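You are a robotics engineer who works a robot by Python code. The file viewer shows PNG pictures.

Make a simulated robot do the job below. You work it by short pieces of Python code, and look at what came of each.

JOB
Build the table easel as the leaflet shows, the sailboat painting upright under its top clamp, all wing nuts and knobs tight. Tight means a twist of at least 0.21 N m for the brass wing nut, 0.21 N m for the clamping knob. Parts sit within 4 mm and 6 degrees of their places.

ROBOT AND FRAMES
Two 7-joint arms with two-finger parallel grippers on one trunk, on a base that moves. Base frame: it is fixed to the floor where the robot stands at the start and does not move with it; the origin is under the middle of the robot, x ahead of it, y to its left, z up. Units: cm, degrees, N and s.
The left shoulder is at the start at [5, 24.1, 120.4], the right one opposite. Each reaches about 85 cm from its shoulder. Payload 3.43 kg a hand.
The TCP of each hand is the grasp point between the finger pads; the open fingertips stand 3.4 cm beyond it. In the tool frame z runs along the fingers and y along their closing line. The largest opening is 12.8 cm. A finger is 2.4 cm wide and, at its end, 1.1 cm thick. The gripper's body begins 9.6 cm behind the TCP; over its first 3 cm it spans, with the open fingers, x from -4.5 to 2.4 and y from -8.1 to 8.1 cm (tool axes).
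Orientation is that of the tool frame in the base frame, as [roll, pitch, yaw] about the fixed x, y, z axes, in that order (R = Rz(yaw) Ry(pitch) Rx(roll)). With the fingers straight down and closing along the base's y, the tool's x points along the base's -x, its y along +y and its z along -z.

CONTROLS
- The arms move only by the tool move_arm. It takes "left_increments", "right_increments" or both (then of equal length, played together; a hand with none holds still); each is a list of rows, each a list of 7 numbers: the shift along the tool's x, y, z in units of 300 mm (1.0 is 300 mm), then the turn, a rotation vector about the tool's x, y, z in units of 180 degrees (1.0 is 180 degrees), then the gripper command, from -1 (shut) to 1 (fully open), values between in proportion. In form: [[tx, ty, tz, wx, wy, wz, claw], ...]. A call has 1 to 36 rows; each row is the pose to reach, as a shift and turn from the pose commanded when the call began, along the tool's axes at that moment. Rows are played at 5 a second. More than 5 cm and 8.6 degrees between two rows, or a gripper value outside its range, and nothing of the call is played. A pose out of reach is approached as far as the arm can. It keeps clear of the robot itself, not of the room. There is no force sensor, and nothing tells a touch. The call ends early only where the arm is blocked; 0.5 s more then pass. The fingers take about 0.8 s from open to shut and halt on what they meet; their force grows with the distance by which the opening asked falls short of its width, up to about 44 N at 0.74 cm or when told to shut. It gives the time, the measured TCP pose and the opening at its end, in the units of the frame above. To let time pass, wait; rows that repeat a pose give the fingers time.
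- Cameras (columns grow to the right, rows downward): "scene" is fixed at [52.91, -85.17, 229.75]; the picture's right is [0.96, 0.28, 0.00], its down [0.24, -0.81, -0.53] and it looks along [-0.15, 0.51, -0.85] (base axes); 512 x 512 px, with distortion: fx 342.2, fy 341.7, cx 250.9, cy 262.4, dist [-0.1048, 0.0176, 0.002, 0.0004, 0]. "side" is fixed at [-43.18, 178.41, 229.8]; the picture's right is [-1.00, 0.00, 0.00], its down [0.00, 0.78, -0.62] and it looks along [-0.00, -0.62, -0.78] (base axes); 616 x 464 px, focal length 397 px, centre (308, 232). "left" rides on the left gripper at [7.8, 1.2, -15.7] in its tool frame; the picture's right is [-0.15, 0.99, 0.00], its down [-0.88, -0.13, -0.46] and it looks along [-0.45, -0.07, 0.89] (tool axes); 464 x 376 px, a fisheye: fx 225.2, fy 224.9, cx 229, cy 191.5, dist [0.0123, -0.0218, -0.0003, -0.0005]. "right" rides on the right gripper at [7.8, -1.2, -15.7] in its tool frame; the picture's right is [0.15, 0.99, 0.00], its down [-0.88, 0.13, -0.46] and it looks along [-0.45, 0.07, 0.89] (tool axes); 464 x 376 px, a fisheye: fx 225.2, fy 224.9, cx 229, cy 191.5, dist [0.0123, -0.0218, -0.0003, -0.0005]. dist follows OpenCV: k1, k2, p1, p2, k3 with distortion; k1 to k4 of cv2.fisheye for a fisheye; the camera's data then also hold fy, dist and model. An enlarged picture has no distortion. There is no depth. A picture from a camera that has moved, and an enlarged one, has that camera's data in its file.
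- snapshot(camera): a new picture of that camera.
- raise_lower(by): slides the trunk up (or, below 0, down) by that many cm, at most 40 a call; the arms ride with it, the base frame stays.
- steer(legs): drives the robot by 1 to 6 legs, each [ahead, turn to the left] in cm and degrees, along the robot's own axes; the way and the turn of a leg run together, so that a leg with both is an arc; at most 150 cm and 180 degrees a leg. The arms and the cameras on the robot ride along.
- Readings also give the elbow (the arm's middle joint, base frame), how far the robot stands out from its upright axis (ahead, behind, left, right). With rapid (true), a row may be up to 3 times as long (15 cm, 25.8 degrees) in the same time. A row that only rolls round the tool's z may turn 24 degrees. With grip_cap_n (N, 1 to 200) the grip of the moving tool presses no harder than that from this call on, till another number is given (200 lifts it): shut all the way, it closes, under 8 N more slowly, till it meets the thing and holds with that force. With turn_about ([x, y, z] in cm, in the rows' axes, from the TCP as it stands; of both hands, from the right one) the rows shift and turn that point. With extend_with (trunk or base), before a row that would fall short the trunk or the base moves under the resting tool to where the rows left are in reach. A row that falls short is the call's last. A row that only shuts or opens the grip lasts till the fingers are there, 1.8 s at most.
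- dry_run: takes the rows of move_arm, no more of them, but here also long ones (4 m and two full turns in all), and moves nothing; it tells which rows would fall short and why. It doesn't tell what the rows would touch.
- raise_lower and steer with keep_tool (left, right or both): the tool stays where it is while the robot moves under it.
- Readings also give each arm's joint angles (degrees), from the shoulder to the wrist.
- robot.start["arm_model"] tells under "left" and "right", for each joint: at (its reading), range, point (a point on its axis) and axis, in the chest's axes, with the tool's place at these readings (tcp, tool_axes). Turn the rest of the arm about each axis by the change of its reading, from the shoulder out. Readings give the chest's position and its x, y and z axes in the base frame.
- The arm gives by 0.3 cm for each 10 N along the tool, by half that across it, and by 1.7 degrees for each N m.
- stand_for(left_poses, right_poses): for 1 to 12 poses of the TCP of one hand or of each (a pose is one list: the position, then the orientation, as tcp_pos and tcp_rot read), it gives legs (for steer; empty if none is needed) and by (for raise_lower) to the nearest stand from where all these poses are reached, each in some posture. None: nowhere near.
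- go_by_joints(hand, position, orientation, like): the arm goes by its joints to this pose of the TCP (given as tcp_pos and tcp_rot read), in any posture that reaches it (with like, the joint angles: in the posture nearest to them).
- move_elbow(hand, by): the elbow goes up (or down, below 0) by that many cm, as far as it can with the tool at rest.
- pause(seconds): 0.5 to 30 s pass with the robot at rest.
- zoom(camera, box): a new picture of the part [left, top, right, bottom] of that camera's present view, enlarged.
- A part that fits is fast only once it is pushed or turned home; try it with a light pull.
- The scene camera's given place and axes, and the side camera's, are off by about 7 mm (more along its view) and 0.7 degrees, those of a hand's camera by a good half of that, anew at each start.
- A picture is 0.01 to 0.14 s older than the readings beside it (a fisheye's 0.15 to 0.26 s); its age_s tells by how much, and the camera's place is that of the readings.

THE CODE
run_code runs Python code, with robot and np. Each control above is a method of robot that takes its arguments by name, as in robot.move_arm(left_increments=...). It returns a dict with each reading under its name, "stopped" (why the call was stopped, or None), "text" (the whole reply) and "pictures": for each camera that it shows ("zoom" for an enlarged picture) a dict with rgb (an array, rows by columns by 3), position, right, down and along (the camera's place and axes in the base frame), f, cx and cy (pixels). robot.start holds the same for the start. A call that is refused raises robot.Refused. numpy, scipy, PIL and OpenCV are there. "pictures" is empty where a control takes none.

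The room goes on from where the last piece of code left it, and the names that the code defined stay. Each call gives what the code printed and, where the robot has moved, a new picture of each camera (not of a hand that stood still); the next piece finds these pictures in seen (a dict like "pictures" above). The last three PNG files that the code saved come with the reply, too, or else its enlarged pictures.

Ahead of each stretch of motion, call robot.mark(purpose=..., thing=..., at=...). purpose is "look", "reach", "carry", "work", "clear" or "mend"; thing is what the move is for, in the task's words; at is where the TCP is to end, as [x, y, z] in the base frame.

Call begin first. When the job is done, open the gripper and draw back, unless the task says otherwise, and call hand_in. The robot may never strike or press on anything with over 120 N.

Request:
begin()

```text
The code runs in /workdir/runs/start0.
clock: 0.0
left_tcp_pos: [37.25, 0.13, 119.51]
left_tcp_rot: [-180.0, 0.0, 180.0]
left_gripper_width: 12.79
left_joint angles: [126.7, 12.6, -91.7, 89.3, 125.8, -96.5, 78.3]
left_elbow: [29.54, 29.02, 138.66]
right_tcp_pos: [32.12, -30.19, 110.23]
right_tcp_rot: [-180.0, 0.0, 180.0]
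right_gripper_width: 12.78
right_joint angles: [-14.1, 118.1, 32.1, 126.9, -58.9, 85.7, -132.9]
right_elbow: [10.56, -50.84, 135.24]
trunk travel left (down, up): [-37.5, 2.6]
robot x, y, heading: [-0.1, 0.02, 0.0]
stands out: [41.8, 28.0, 34.3, 58.3]
chest position: [0.05, -0.04, 120.36]
chest axes: [[1.0, 0.0, 0.0], [0.0, 1.0, 0.0], [0.0, 0.0, 1.0]]
at 0 s; pictures: scene, right, left, side
```

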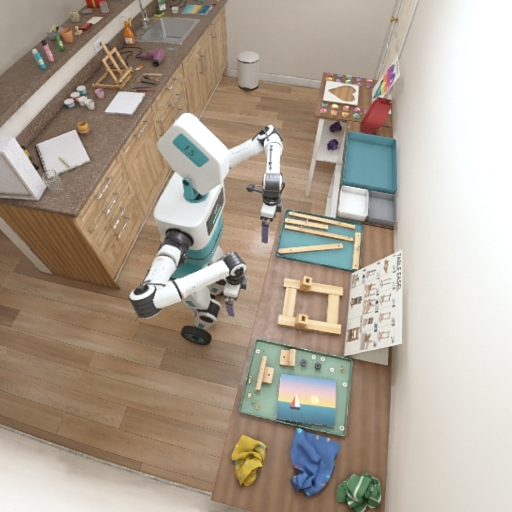

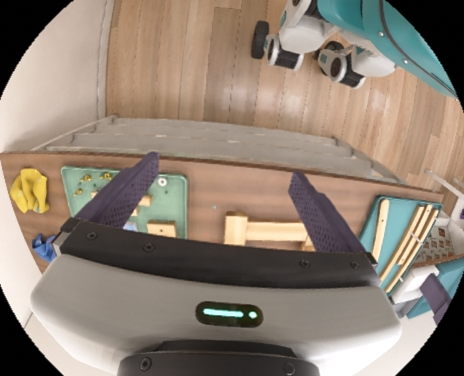

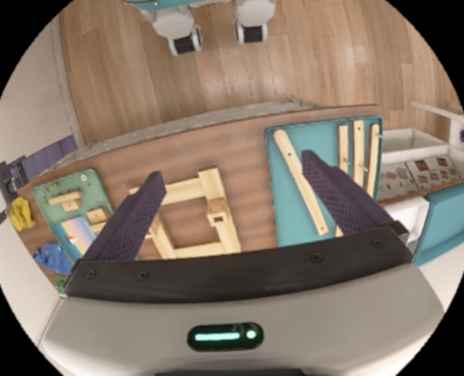

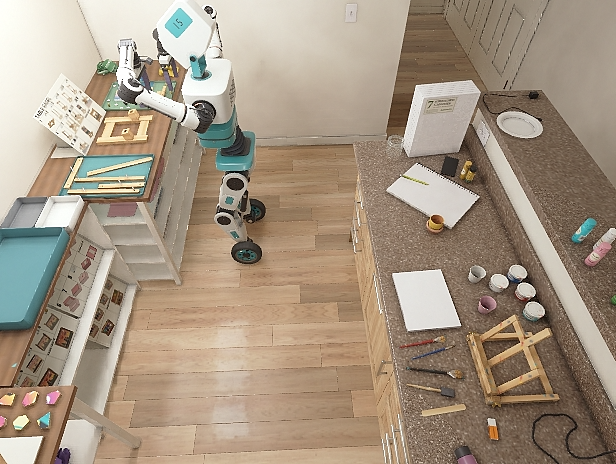

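```python
from PIL import Image
import cv2
def save(p,name):
    Image.fromarray(np.asarray(p['rgb']).astype(np.uint8)).save(name)
def zoom(cam,box,name=None):
    r=robot.zoom(camera=cam,box=box)
    p=r['pictures']['zoom']
    if name: save(p,name)
    return p
z1=zoom('scene',[335,245,415,370],'a.png')
print({k:v for k,v in z1.items() if k!='rgb'}, z1['rgb'].shape)
z2=zoom('side',[25,65,115,160],'b.png')
z3=zoom('scene',[230,195,420,445],'c.png')
print(robot.start.keys())
print(robot.start['text'])
print(robot.start['arm_model'])
```

```text
{'position': array([ 52.91, -85.17, 229.75]), 'right': array([0.959 , 0.2836, 0.    ]), 'down': array([ 0.2404, -0.8129, -0.5305]), 'along': array([-0.1504,  0.5088, -0.8477]), 'f': 1355.6, 'cx': -247.9, 'cy': 71.3, 'age_s': 0.077} (512, 512, 3)
dict_keys(['stopped', 'text', 'clock', 'left_tcp_pos', 'left_tcp_rot', 'left_gripper_width', 'left_joint angles', 'left_elbow', 'right_tcp_pos', 'right_tcp_rot', 'right_gripper_width', 'right_joint angles', 'right_elbow', 'trunk travel left (down, up)', 'robot x, y, heading', 'stands out', 'chest position', 'chest axes', 'pictures', 'arm_model'])
clock: 0.0
left_tcp_pos: [37.25, 0.13, 119.51]
left_tcp_rot: [-180.0, 0.0, 180.0]
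left_gripper_width: 12.79
left_joint angles: [126.7, 12.6, -91.7, 89.3, 125.8, -96.5, 78.3]
left_elbow: [29.54, 29.02, 138.66]
right_tcp_pos: [32.12, -30.19, 110.23]
right_tcp_rot: [-180.0, 0.0, 180.0]
right_gripper_width: 12.78
right_joint angles: [-14.1, 118.1, 32.1, 126.9, -58.9, 85.7, -132.9]
right_elbow: [10.56, -50.84, 135.24]
trunk travel left (down, up): [-37.5, 2.6]
robot x, y, heading: [-0.1, 0.02, 0.0]
stands out: [41.8, 28.0, 34.3, 58.3]
chest position: [0.05, -0.04, 120.36]
chest axes: [[1.0, 0.0, 0.0], [0.0, 1.0, 0.0], [0.0, 0.0, 1.0]]
{'left': {'at': [126.65, 12.56, -91.71, 89.32, 125.8, -96.47, 78.31], 'range': [[-66.0, 170.0], [-23.0, 147.0], [-147.0, 147.0], [2.0, 144.0], [-164.0, 164.0], [-115.0, 115.0], [-172.0, 172.0]], 'point': [[5.0, 17.67, 0.0], [5.0, 24.11, 0.0], [12.28, 26.14, 5.42], [29.66, 28.9, 18.27], [33.15, 20.02, 20.52], [37.26, 0.17, 22.82], [37.26, 0.17, 17.32]], 'axis': [[0.0, -1.0, 0.0], [-0.597, 0.0, 0.8023], [-0.7831, -0.2175, -0.5827], [0.5915, 0.0291, -0.8058], [-0.2014, 0.973, -0.1128], [-0.9792, -0.2027, -0.0002], [-0.0002, 0.0, 1.0]], 'slides': [False, False, False, False, False, False, False], 'tcp': [37.27, 0.17, -0.78], 'tool_axes': [[-1.0, -0.0002, -0.0002], [-0.0002, 1.0, 0.0], [0.0002, 0.0, -1.0]]}, 'right': {'at': [-14.06, 118.11, 32.14, 126.89, -58.9, 85.69, -132.89], 'range': [[-66.0, 170.0], [-23.0, 147.0], [-147.0, 147.0], [2.0, 144.0], [-164.0, 164.0], [-115.0, 115.0], [-172.0, 172.0]], 'point': [[5.0, -17.68, 0.0], [5.0, -24.12, 0.0], [6.06, -32.32, 4.25], [10.42, -50.96, 14.67], [18.25, -45.06, 14.98], [32.11, -30.17, 13.45], [32.11, -30.17, 7.95]], 'axis': [[0.0, -1.0, 0.0], [-0.97, 0.0, 0.243], [0.1145, -0.8821, 0.457], [-0.3345, 0.3989, 0.8538], [0.6794, 0.7299, -0.0748], [-0.732, 0.6813, -0.0002], [0.0003, 0.0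, -1.0]], 'slides': [False, False, False, False, False, False, False], 'tcp': [32.12, -30.17, -10.15], 'tool_axes': [[-1.0, 0.001, -0.0003], [0.001, 1.0, 0.0], [0.0003, 0.0, -1.0]]}}
at 0 s; pictures: a.png, b.png, c.png
```

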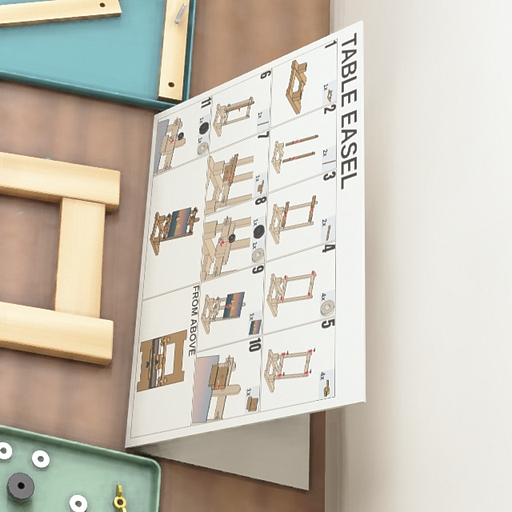

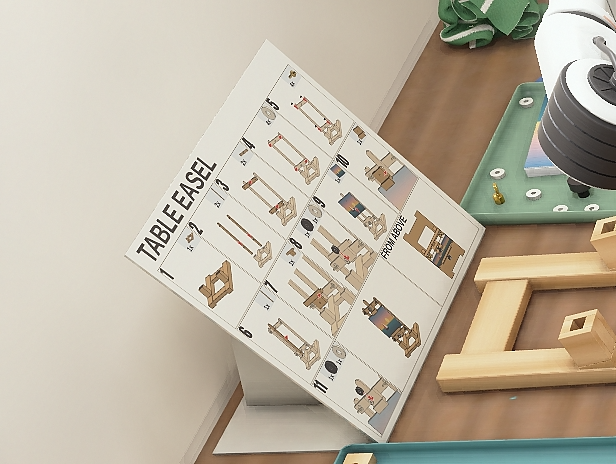

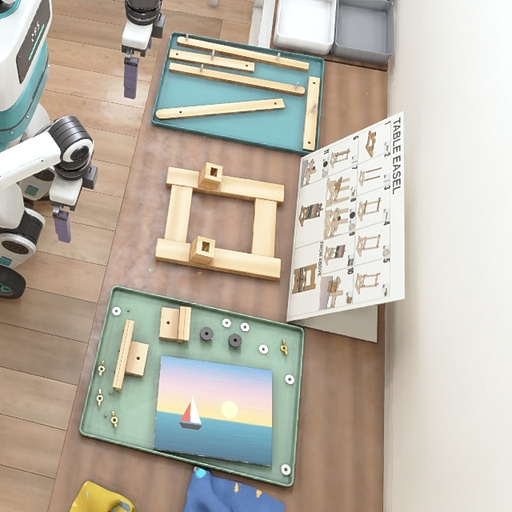

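```python
za=zoom('scene',[340,250,410,320]); zb=zoom('scene',[340,295,410,365])
for z in (za,zb): print({k:v for k,v in z.items() if k!='rgb'})
def ray(p,u,v):
    d=np.array(p['along'])+np.array(p['right'])*(u-p['cx'])/p['f']+np.array(p['down'])*(v-p['cy'])/p['f']
    return d/np.linalg.norm(d)
def proj(p,X):
    X=np.asarray(X,float); d=X-np.array(p['position'])
    z=d@np.array(p['along'])
    return np.stack([p['cx']+p['f']*(d@np.array(p['right']))/z,p['cy']+p['f']*(d@np.array(p['down']))/z],-1)
def tri(obs):
    A=np.zeros((3,3));b=np.zeros(3)
    for p,u,v in obs:
        d=ray(p,u,v);M=np.eye(3)-np.outer(d,d);A+=M;b+=M@np.array(p['position'])
    X=np.linalg.solve(A,b)
    return X,[np.round(proj(p,X)-[u,v],1) for p,u,v in obs]
def onz(p,u,v,z):
    d=ray(p,u,v);o=np.array(p['position']);return o+d*(z-o[2])/d[2]
C=[tri([(z1,362,21),(z2,124,254)]),tri([(z1,366,402),(z2,267,39)]),tri([(z1,125,447),(z2,486,229)]),tri([(z1,154,113),(z2,387,443)])]
for c in C: print(c)
def rect(p,P,W,H):
    uv=proj(p,np.array(P)).astype(np.float32)
    M=cv2.getPerspectiveTransform(uv,np.float32([[0,0],[W,0],[W,H],[0,H]]))
    return cv2.warpPerspective(np.asarray(p['rgb']).astype(np.uint8),M,(W,H),flags=cv2.INTER_CUBIC)
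P=[c[0] for c in C]
ia=rect(za,P,1500,1200); ib=rect(zb,P,1500,1200)
im=ia.copy(); im[:,750:]=ib[:,750:]
Image.fromarray(im).save('a.png')
Image.fromarray(rect(z2,P,1500,1200)).save('b.png')
```

```text
{'position': array([ 52.91, -85.17, 229.75]), 'right': array([0.959 , 0.2836, 0.    ]), 'down': array([ 0.2404, -0.8129, -0.5305]), 'along': array([-0.1504,  0.5088, -0.8477]), 'f': 2388.5, 'cx': -626.7, 'cy': 95.3, 'age_s': 0.077}
{'position': array([ 52.91, -85.17, 229.75]), 'right': array([0.959 , 0.2836, 0.    ]), 'down': array([ 0.2404, -0.8129, -0.5305]), 'along': array([-0.1504,  0.5088, -0.8477]), 'f': 2357.9, 'cx': -618.7, 'cy': -221.8, 'age_s': 0.077}
(array([ 92.45522325,  10.67571339, 111.21637023]), [array([ 6., -2.]), array([7.1, 1.5])])
(array([ 94.87734515, -31.56243276, 110.65585823]), [array([ 2.6, -0.6]), array([2.2, 0.5])])
(array([ 79.71650518, -32.20067958,  84.70464399]), [array([ 5.6, -0.9]), array([5.2, 0.2])])
(array([77.09611104,  9.84204893, 85.76962929]), [array([ 5.7, -1.4]), array([6.9, 0.4])])
at 0 s; pictures: a.png, b.png
```

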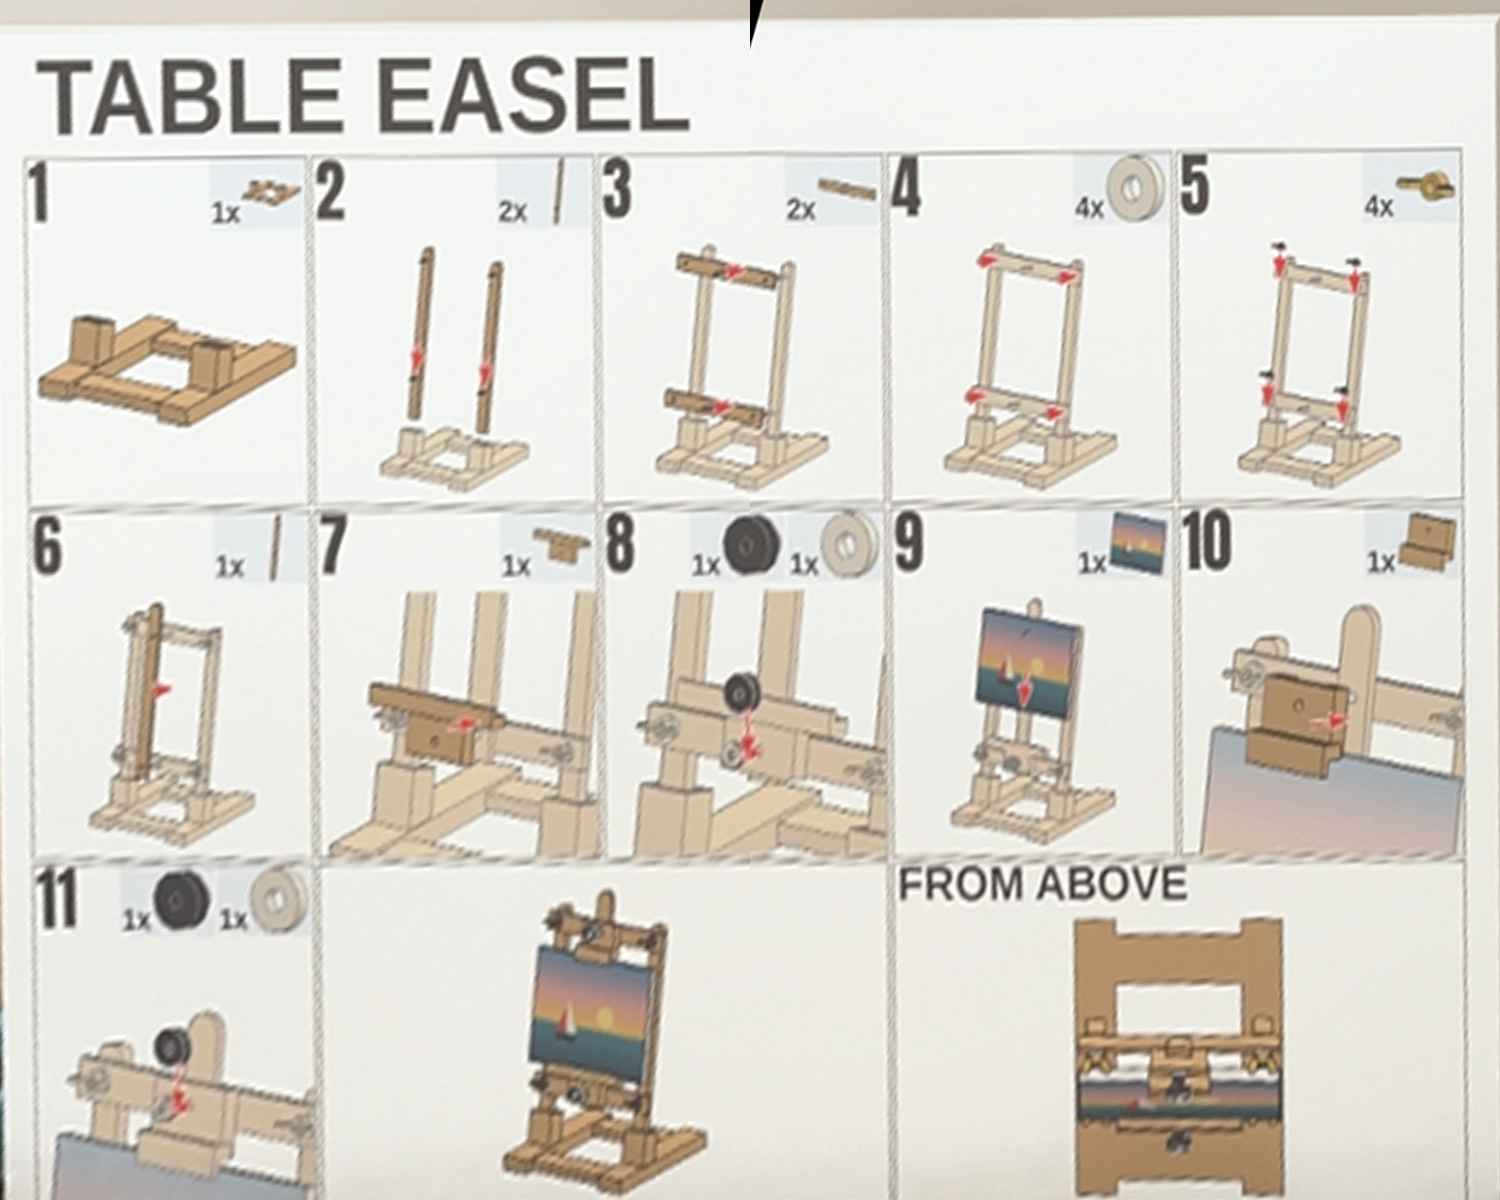

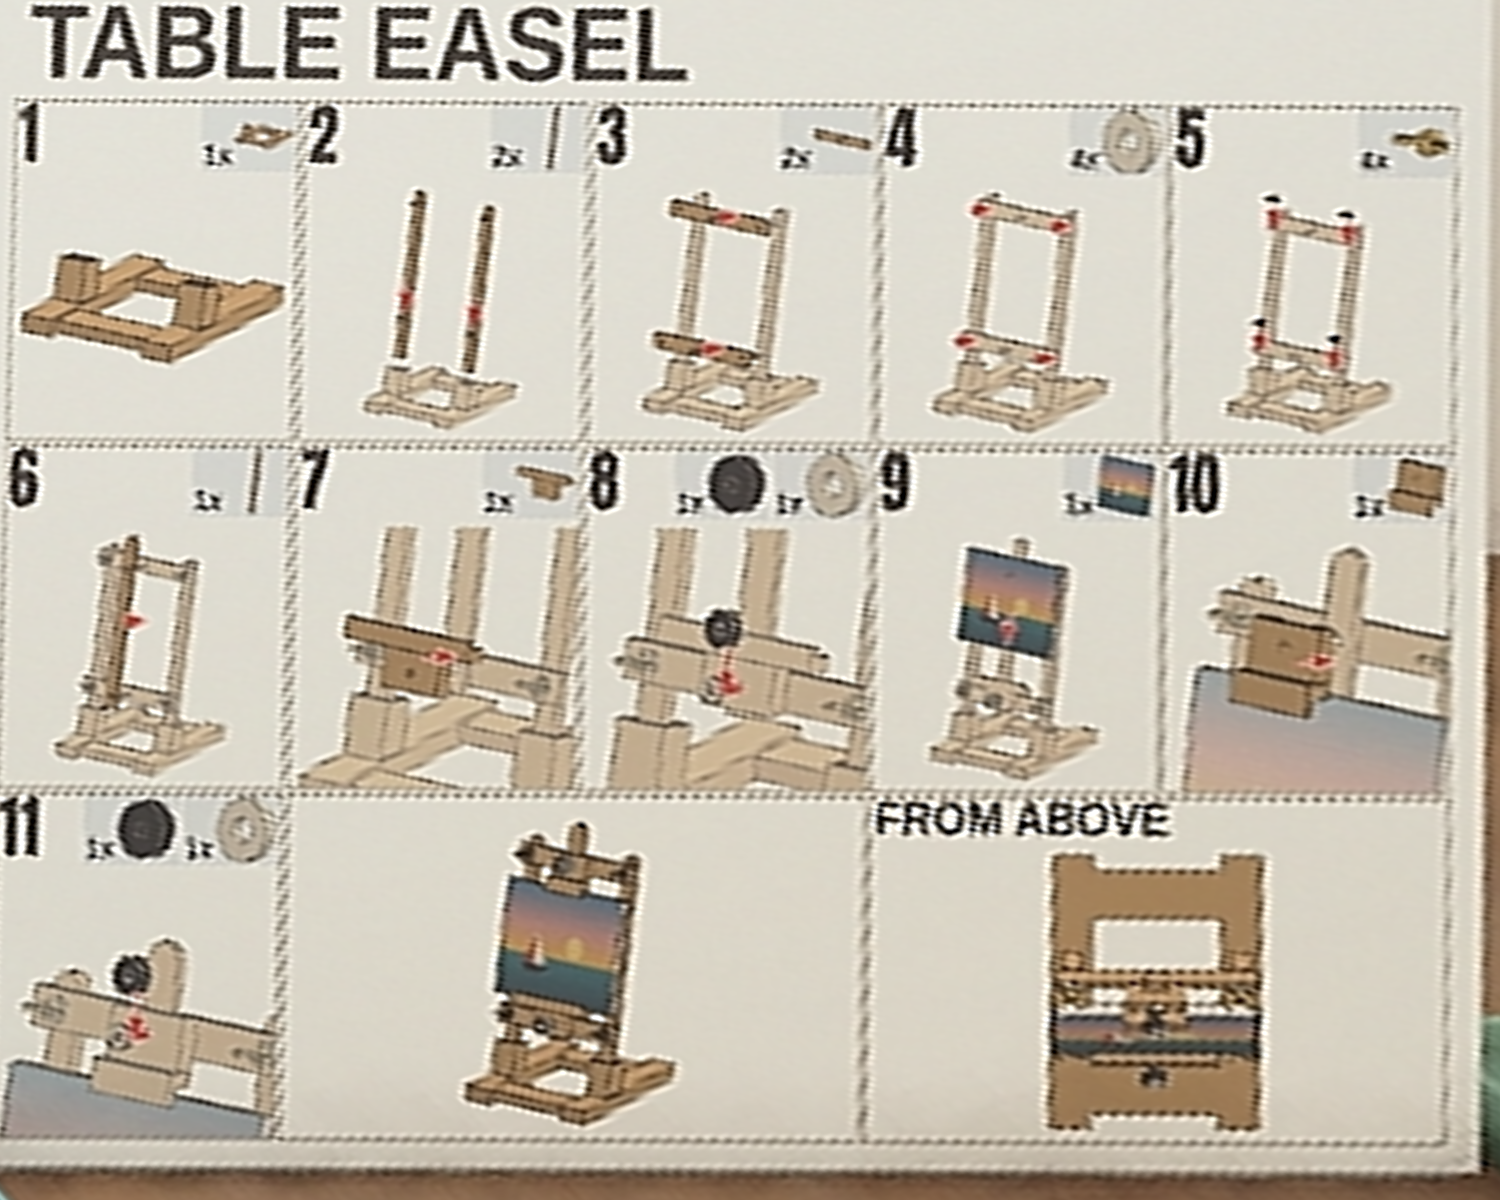

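```python
zt=zoom('scene',[275,195,365,285],'a.png')
zbs=zoom('scene',[270,265,350,345],'b.png')
zg=zoom('scene',[238,335,323,420],'c.png')
```

```text
at 0 s; pictures: a.png, b.png, c.png
```

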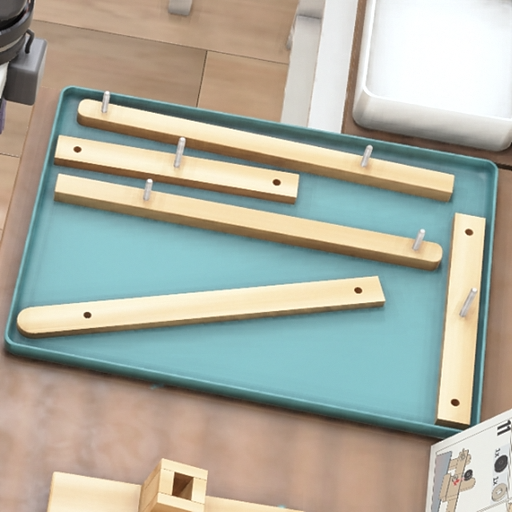

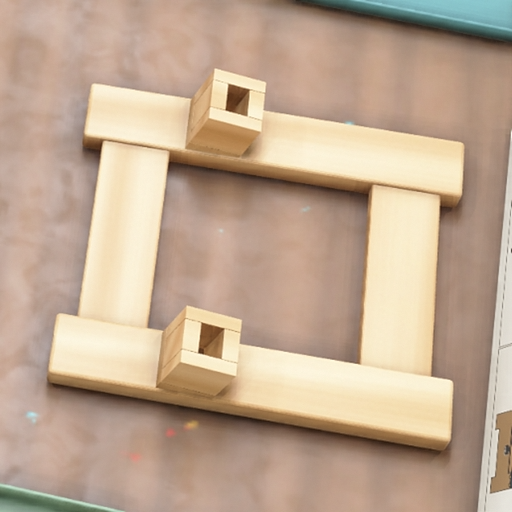

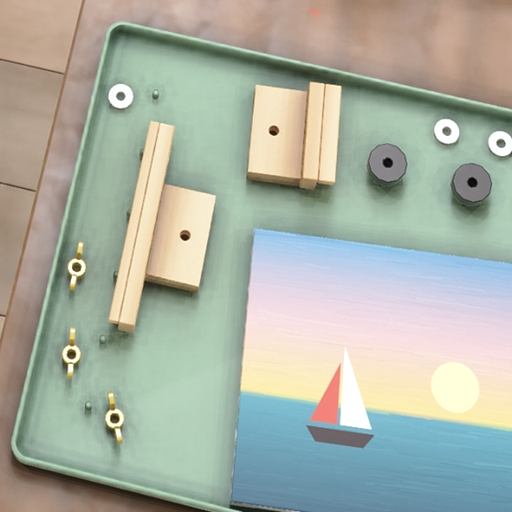

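```python
st=zoom('side',[55,135,160,215],'a.png')
sbs=zoom('side',[80,90,170,158],'b.png')
zg2=zoom('scene',[275,345,365,435],'c.png')
```

```text
at 0 s; pictures: a.png, b.png, c.png
```

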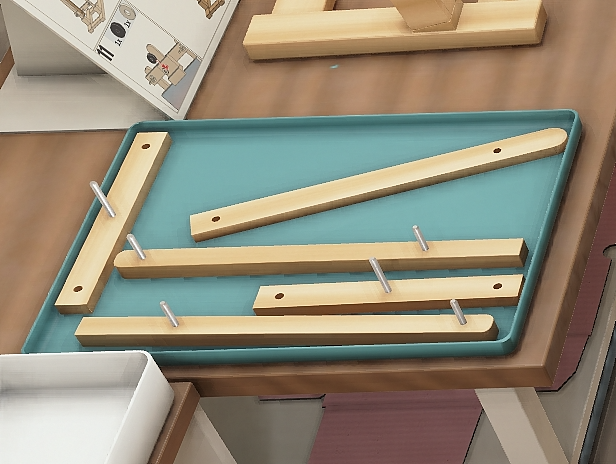

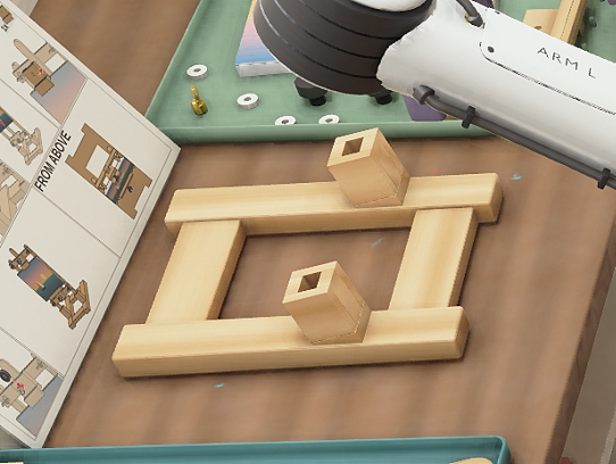

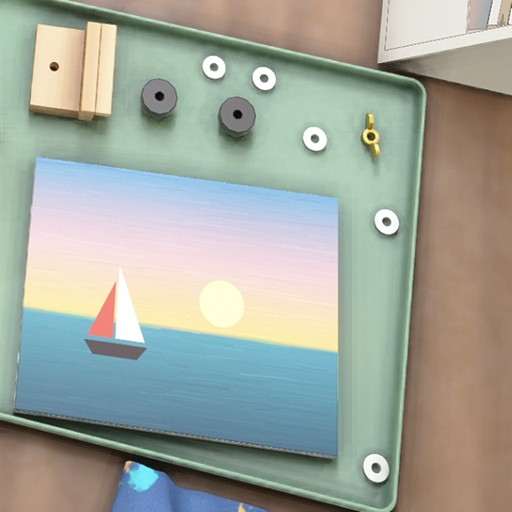

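```python
for k,p in robot.start['pictures'].items(): print(k,{a:b for a,b in p.items() if a!='rgb'})
l1=zoom('left',[260,100,400,250],'a.png')
l2=zoom('left',[120,150,260,270],'b.png')
r1=zoom('right',[50,150,200,270],'c.png')
for z in (l1,l2,r1): print({k:v for k,v in z.items() if k!='rgb'}, z['rgb'].shape)
```

```text
scene {'position': array([ 52.91, -85.17, 229.75]), 'right': array([0.959 , 0.2836, 0.    ]), 'down': array([ 0.2404, -0.8129, -0.5305]), 'along': array([-0.1504,  0.5088, -0.8477]), 'f': 342.2, 'cx': 250.9, 'cy': 262.4, 'fy': 341.7, 'dist': array([-0.1048,  0.0176,  0.002 ,  0.0004,  0.    ]), 'model': 'radial', 'age_s': 0.077}
right {'position': array([ 24.37, -31.29, 125.89]), 'right': array([-1.462e-01,  9.893e-01,  6.000e-04]), 'down': array([0.8811, 0.13  , 0.4547]), 'along': array([ 0.4498,  0.067 , -0.8906]), 'f': 225.2, 'cx': 229.0, 'cy': 191.5, 'fy': 224.9, 'dist': array([ 0.0123, -0.0218, -0.0003, -0.0005]), 'model': 'fisheye', 'age_s': 0.161}
left {'position': array([ 29.53,   1.37, 135.3 ]), 'right': array([ 0.1461,  0.9892, -0.0018]), 'down': array([ 0.8809, -0.1292,  0.4554]), 'along': array([ 0.4503, -0.0681, -0.8902]), 'f': 225.2, 'cx': 229.0, 'cy': 191.5, 'fy': 224.9, 'dist': array([ 0.0123, -0.0218, -0.0003, -0.0005]), 'model': 'fisheye', 'age_s': 0.238}
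side {'position': array([-43.18, 178.41, 229.8 ]), 'right': array([-1.   ,  0.003,  0.   ]), 'down': array([ 0.0024,  0.782 , -0.6232]), 'along': array([-0.0019, -0.6232, -0.782 ]), 'f': 396.8, 'cx': 308.0, 'cy': 232.0, 'age_s': 0.065}
{'position': array([ 29.53,   1.37, 135.3 ]), 'right': array([ 0.1461,  0.9892, -0.0018]), 'down': array([ 0.8809, -0.1292,  0.4554]), 'along': array([ 0.4503, -0.0681, -0.8902]), 'f': 519.0, 'cx': -72.2, 'cy': 288.2, 'age_s': 0.238} (464, 464, 3)
{'position': array([ 29.53,   1.37, 135.3 ]), 'right': array([ 0.1461,  0.9892, -0.0018]), 'down': array([ 0.8809, -0.1292,  0.4554]), 'along': array([ 0.4503, -0.0681, -0.8902]), 'f': 668.0, 'cx': 367.3, 'cy': 167.2, 'age_s': 0.238} (464, 464, 3)
{'position': array([ 24.37, -31.29, 125.89]), 'right': array([-1.462e-01,  9.893e-01,  6.000e-04]), 'down': array([0.8811, 0.13  , 0.4547]), 'along': array([ 0.4498,  0.067 , -0.8906]), 'f': 484.3, 'cx': 526.7, 'cy': 174.5, 'age_s': 0.161} (464, 464, 3)
at 0 s; pictures: a.png, b.png, c.png
```

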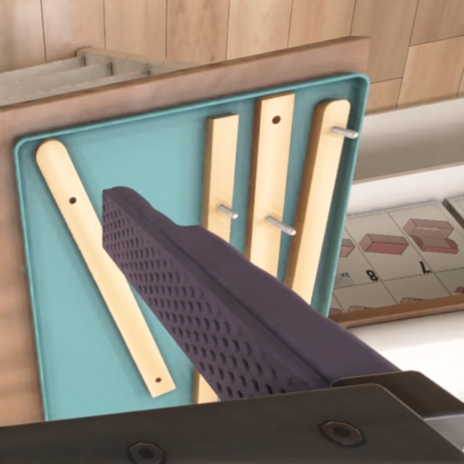

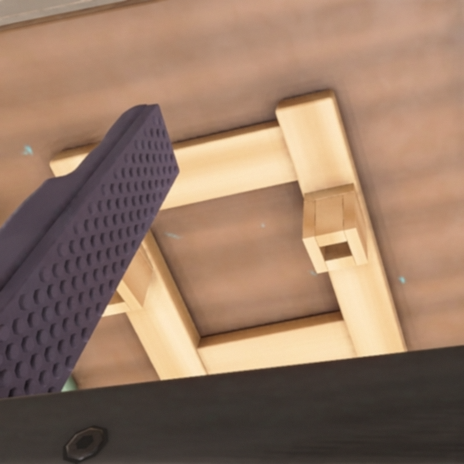

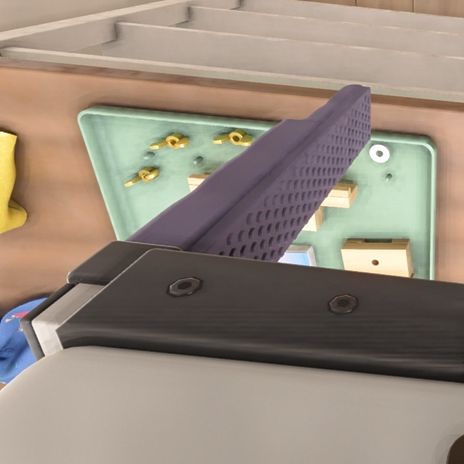

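```python
def big(p,name,box=None,s=2):
    a=np.asarray(p['rgb']).astype(np.uint8)
    if box: a=a[box[1]:box[3],box[0]:box[2]]
    Image.fromarray(cv2.resize(a,None,fx=s,fy=s,interpolation=cv2.INTER_CUBIC)).save(name)
q1=zoom('scene',[240,368,280,412]); big(q1,'a.png')
q2=zoom('scene',[295,345,355,390]); big(q2,'b.png')
q3=zoom('right',[65,160,125,205]); big(q3,'c.png')
```

```text
at 0 s; pictures: a.png, b.png, c.png
```

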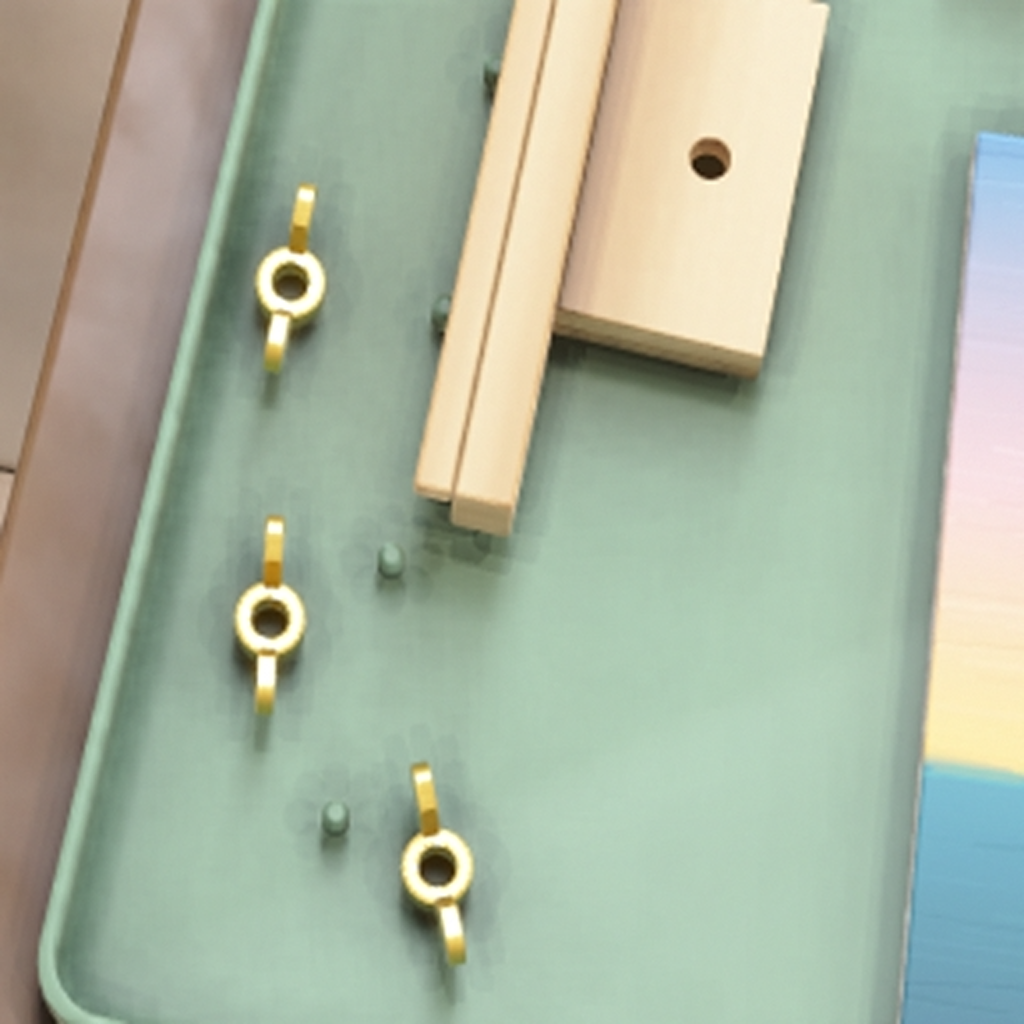

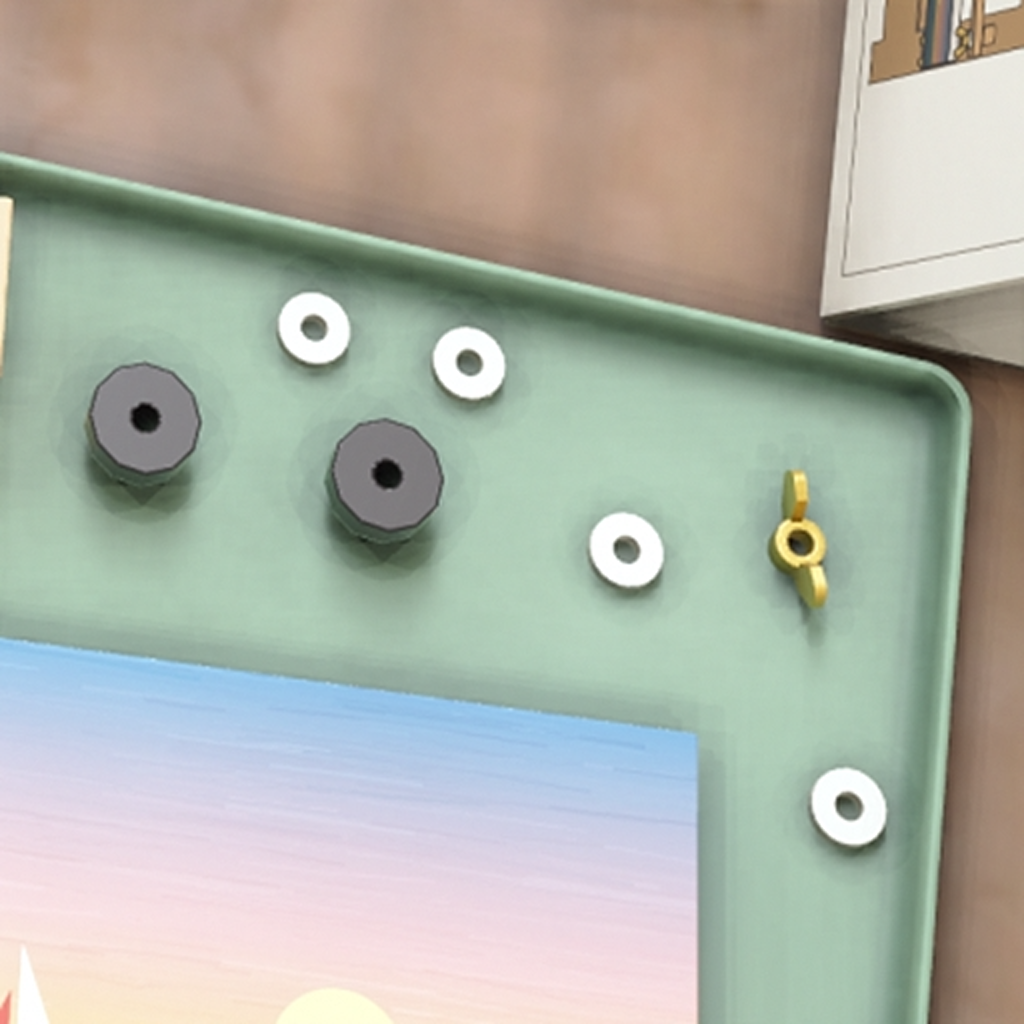

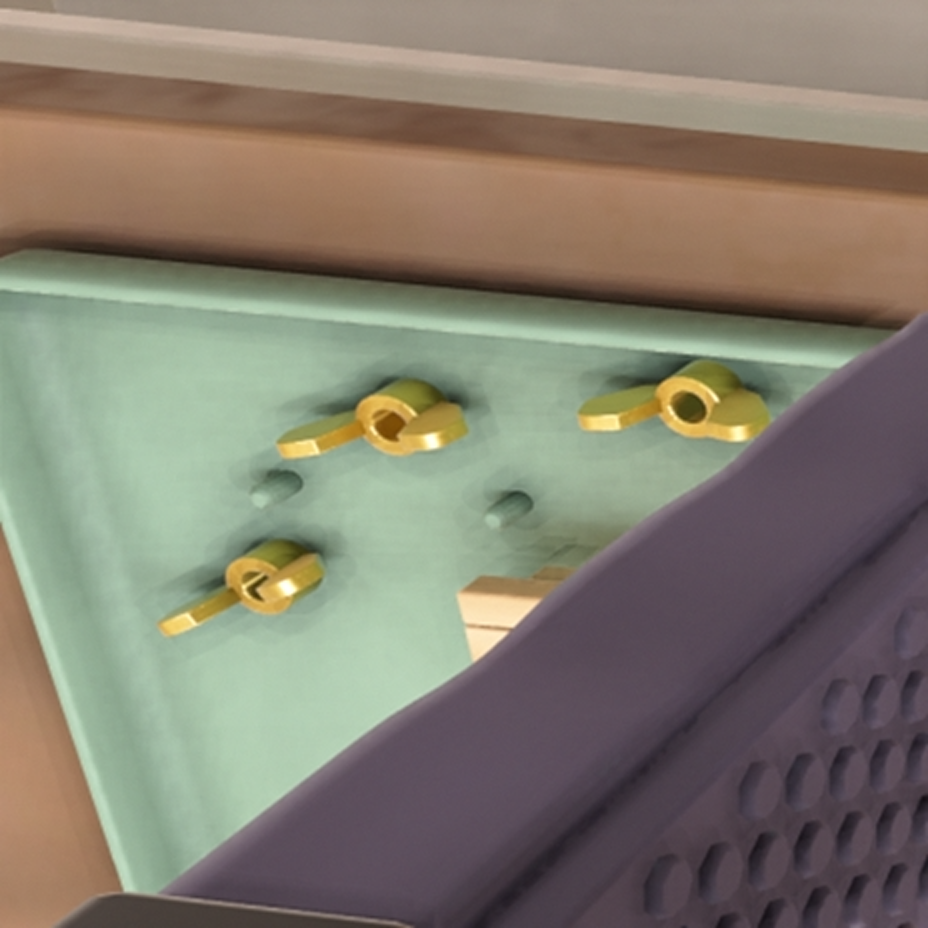

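```python
q4=zoom('side',[95,72,165,118]); big(q4,'a.png')
q5=zoom('scene',[215,160,305,330]); big(q5,'b.png')
q6=zoom('left',[20,160,120,260]); big(q6,'c.png')
```

```text
at 0 s; pictures: a.png, b.png, c.png
```

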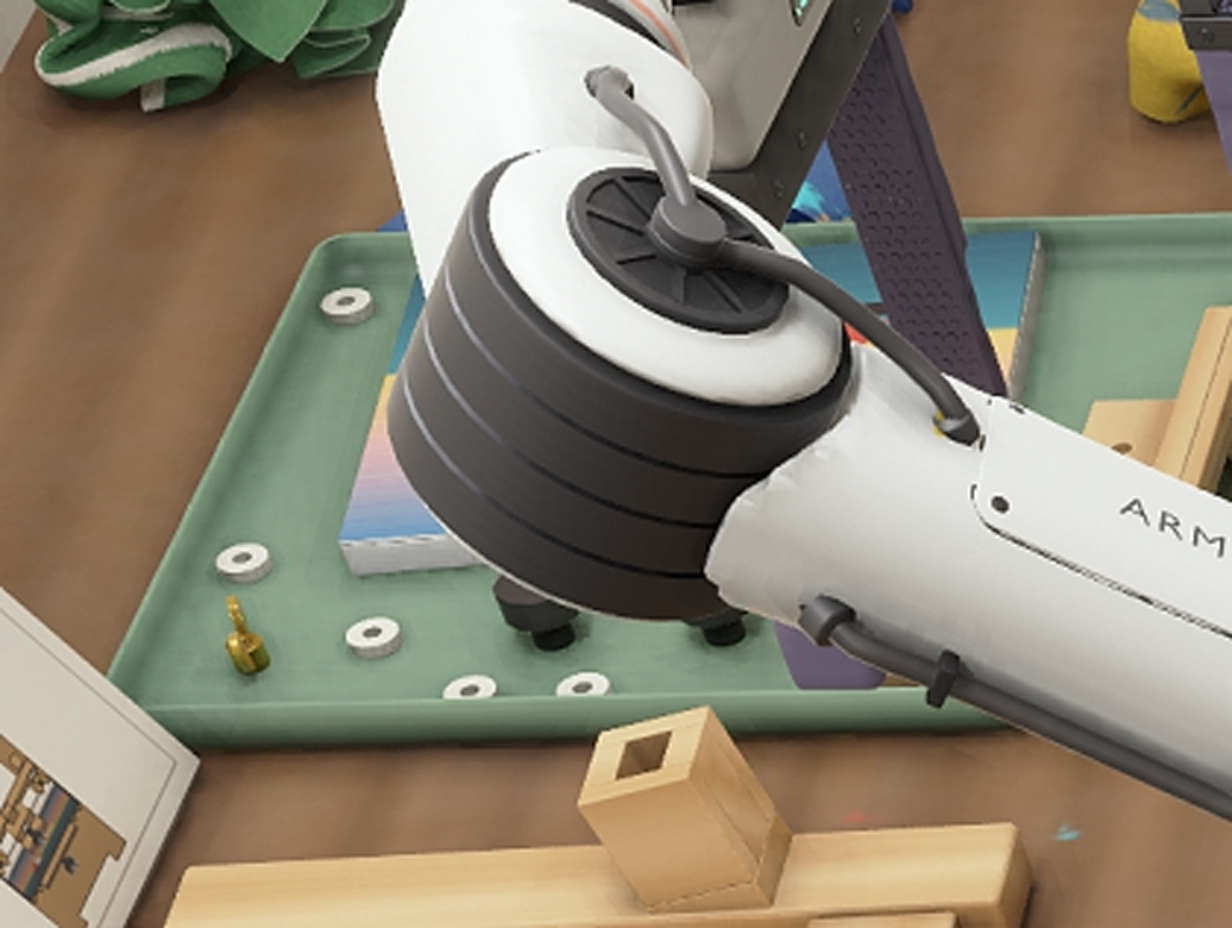

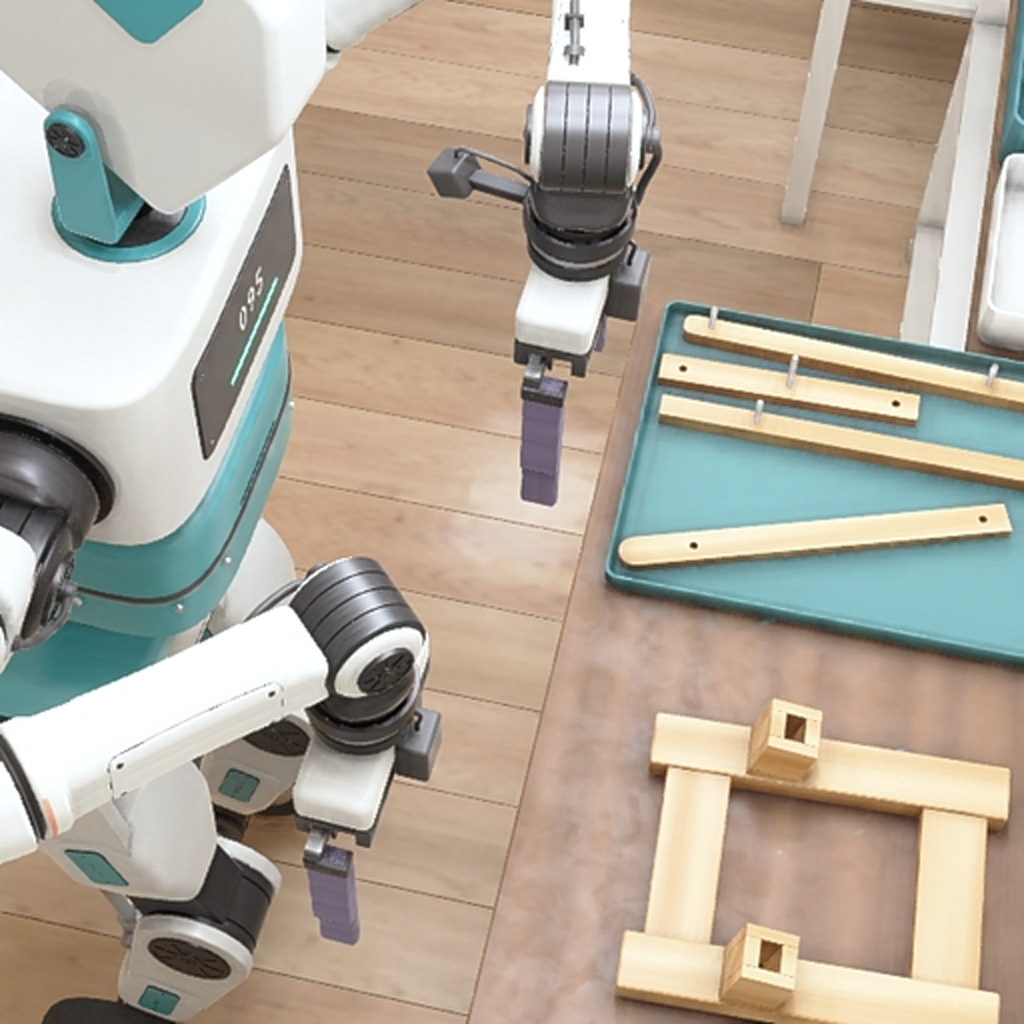

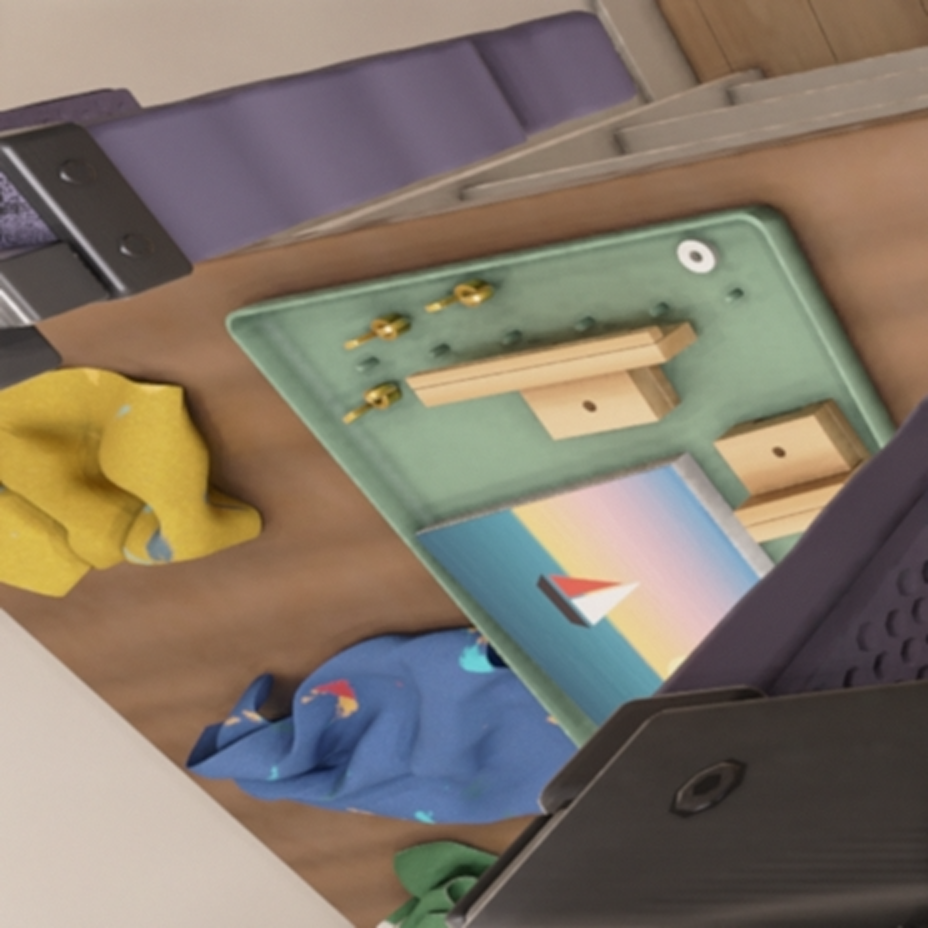

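```python
lib = r'''
import numpy as np, cv2
from PIL import Image
from scipy.spatial.transform import Rotation as Ro, Slerp
from scipy.optimize import least_squares
from scipy.ndimage import map_coordinates, gaussian_filter
np.set_printoptions(precision=3,suppress=True,linewidth=160)
A_=lambda *a: np.array(a if len(a)>1 else a[0],float)
def unit(v): v=np.asarray(v,float); return v/np.linalg.norm(v)
def rv(v): return Ro.from_rotvec(np.asarray(v,float)).as_matrix()
def rvd(ax,deg): return rv(unit(ax)*np.radians(deg))
def eul(e): return Ro.from_euler('xyz',e,degrees=True).as_matrix()
def toeul(R): return Ro.from_matrix(R).as_euler('xyz',degrees=True)
def ortho(R):
    U,_,V=np.linalg.svd(R); return U@V
def campose(p,cal=None):
    cal=CAL if cal is None else cal
    if '_R' not in p: p['_R']=ortho(np.stack([p['right'],p['down'],p['along']],1))
    R=p['_R']; o=np.asarray(p['position'],float); c=cal[p['cam']]
    return o+R@c[:3], R@rv(c[3:])
def ray(p,u,v,cal=None):
    o,R=campose(p,cal); return unit(R@A_((u-p['cx'])/p['f'],(v-p['cy'])/p['f'],1))
def proj(p,X,cal=None):
    o,R=campose(p,cal); d=(np.asarray(X,float)-o)@R
    if p.get('model')=='fisheye':
        r=np.hypot(d[...,0],d[...,1])+1e-12; t=np.arctan2(r,d[...,2]); k=p['dist']
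        td=t*(1+k[0]*t**2+k[1]*t**4+k[2]*t**6+k[3]*t**8)
        return np.stack([p['cx']+p['f']*td*d[...,0]/r,p['cy']+p['fy']*td*d[...,1]/r],-1)
    x=d[...,0]/d[...,2]; y=d[...,1]/d[...,2]
    if p.get('model')=='radial':
        k=p['dist']; r2=x*x+y*y; s=1+k[0]*r2+k[1]*r2*r2
        x,y=x*s+2*k[2]*x*y+k[3]*(r2+2*x*x), y*s+k[2]*(r2+2*y*y)+2*k[3]*x*y
        return np.stack([p['cx']+p['f']*x,p['cy']+p['fy']*y],-1)
    return np.stack([p['cx']+p['f']*x,p['cy']+p['f']*y],-1)
def tri(obs):
    A=np.zeros((3,3));b=np.zeros(3)
    for p,u,v in obs:
        d=ray(p,u,v);M=np.eye(3)-np.outer(d,d);A+=M;b+=M@campose(p)[0]
    X=np.linalg.solve(A,b)
    X=least_squares(lambda X:np.concatenate([proj(p,X)-[u,v] for p,u,v in obs]),X).x
    return X,[np.round(proj(p,X)-[u,v],1) for p,u,v in obs]
def onplane(p,u,v,P0,n):
    d=ray(p,u,v);o=campose(p)[0];return o+d*((np.asarray(P0)-o)@n)/(d@n)
def onz(p,u,v,z): return onplane(p,u,v,[0,0,z],A_(0,0,1))
def rgb(p): return np.ascontiguousarray(np.asarray(p['rgb']).astype(np.uint8))
def show(p,name,s=2,box=None,pts=(),lines=(),uv=(),gain=None,grid=0):
    a=rgb(p)
    if gain is not None: a=(255*(a/255.)**gain).astype(np.uint8)
    box=box or [0,0,a.shape[1],a.shape[0]]
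    M=np.float32([[s,0,-box[0]*s+(s-1)/2],[0,s,-box[1]*s+(s-1)/2]])
    a=cv2.warpAffine(a,M,(int((box[2]-box[0])*s),int((box[3]-box[1])*s)),flags=cv2.INTER_CUBIC)
    T=lambda q: np.round(((np.asarray(q,float)-box[:2])*s-0.5)*16).astype(np.int32)
    for L in lines: cv2.polylines(a,[T(proj(p,np.array(L)))],False,(255,0,0),1,cv2.LINE_AA,4)
    for q in [proj(p,X) for X in pts]+list(uv):
        c=T(q)
        for d in ([80,0],[0,80]): cv2.line(a,tuple(int(t) for t in c-d),tuple(int(t) for t in c+d),(0,80,255),1,cv2.LINE_AA,4)
    if name: Image.fromarray(a).save(name)
    return a
def montage(ims,name,cols=None):
    cols=cols or len(ims); h=max(i.shape[0] for i in ims); w=max(i.shape[1] for i in ims); rows=-(-len(ims)//cols)
    a=np.zeros((rows*(h+3),cols*(w+3),3),np.uint8)
    for k,i in enumerate(ims): a[k//cols*(h+3):k//cols*(h+3)+i.shape[0],k%cols*(w+3):k%cols*(w+3)+i.shape[1]]=i
    Image.fromarray(a).save(name)
def blob(p,u,v,r=8,sign=-1):
    g=rgb(p).astype(float).mean(2)*sign
    for _ in range(3):
        x0=max(int(u-r),0);y0=max(int(v-r),0); w=g[y0:int(v+r)+1,x0:int(u+r)+1]
        Y,X=np.mgrid[:w.shape[0],:w.shape[1]]; X=X+x0+.5;Y=Y+y0+.5; d=np.hypot(X-u,Y-v)
        bg=np.median(w[(d>r*.8)&(d<=r)]); fg=np.percentile(w[d<r*.5],85)
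        m=np.clip(((w-bg)/(fg-bg)-.25)/.4,0,1)*(d<r*.9); u,v=(m*X).sum()/m.sum(),(m*Y).sum()/m.sum()
    return float(u),float(v)
def circ(c,n,r,k=48):
    n=unit(n); a=unit(np.cross(n,[.3,.5,.81])); b=np.cross(n,a); t=np.linspace(0,2*np.pi,k+1)[:,None]
    return np.asarray(c)+r*(np.cos(t)*a+np.sin(t)*b)
def boxlines(o,R,lo,hi):
    L=[]
    for ax in range(3):
        i,j=[k for k in range(3) if k!=ax]
        for a in (lo[i],hi[i]):
            for b in (lo[j],hi[j]):
                q=np.zeros((2,3)); q[:,i]=a;q[:,j]=b;q[:,ax]=[lo[ax],hi[ax]]; L.append(o+q@R.T)
    return L
'''
open('lib.py','w').write(lib)
CAL={k:np.zeros(6) for k in ('scene','side','left','right')}
exec(lib)
for p in (z1,z3,za,zb,zt,zbs,zg,zg2,q1,q2,q5): p['cam']='scene'
for p in (z2,st,sbs,q4): p['cam']='side'
for p in (l1,l2,q6): p['cam']='left'
for p in (r1,q3): p['cam']='right'
def zoom(cam,box,name=None):
    p=robot.zoom(camera=cam,box=[int(round(b)) for b in box])['pictures']['zoom']; p['cam']=cam
    if name: save(p,name)
    return p
r2=zoom('right',[205,180,325,260]); r3=zoom('right',[355,185,455,300]); r4=zoom('right',[130,165,200,240])
l3=zoom('left',[190,160,250,230]); l4=zoom('left',[325,110,390,190]); l5=zoom('left',[265,120,340,245])
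montage([show(p,None,1.3) for p in (r2,r3,r4,l3,l4,l5)],'a.png',3)
```

```text
at 0 s; pictures: a.png
```

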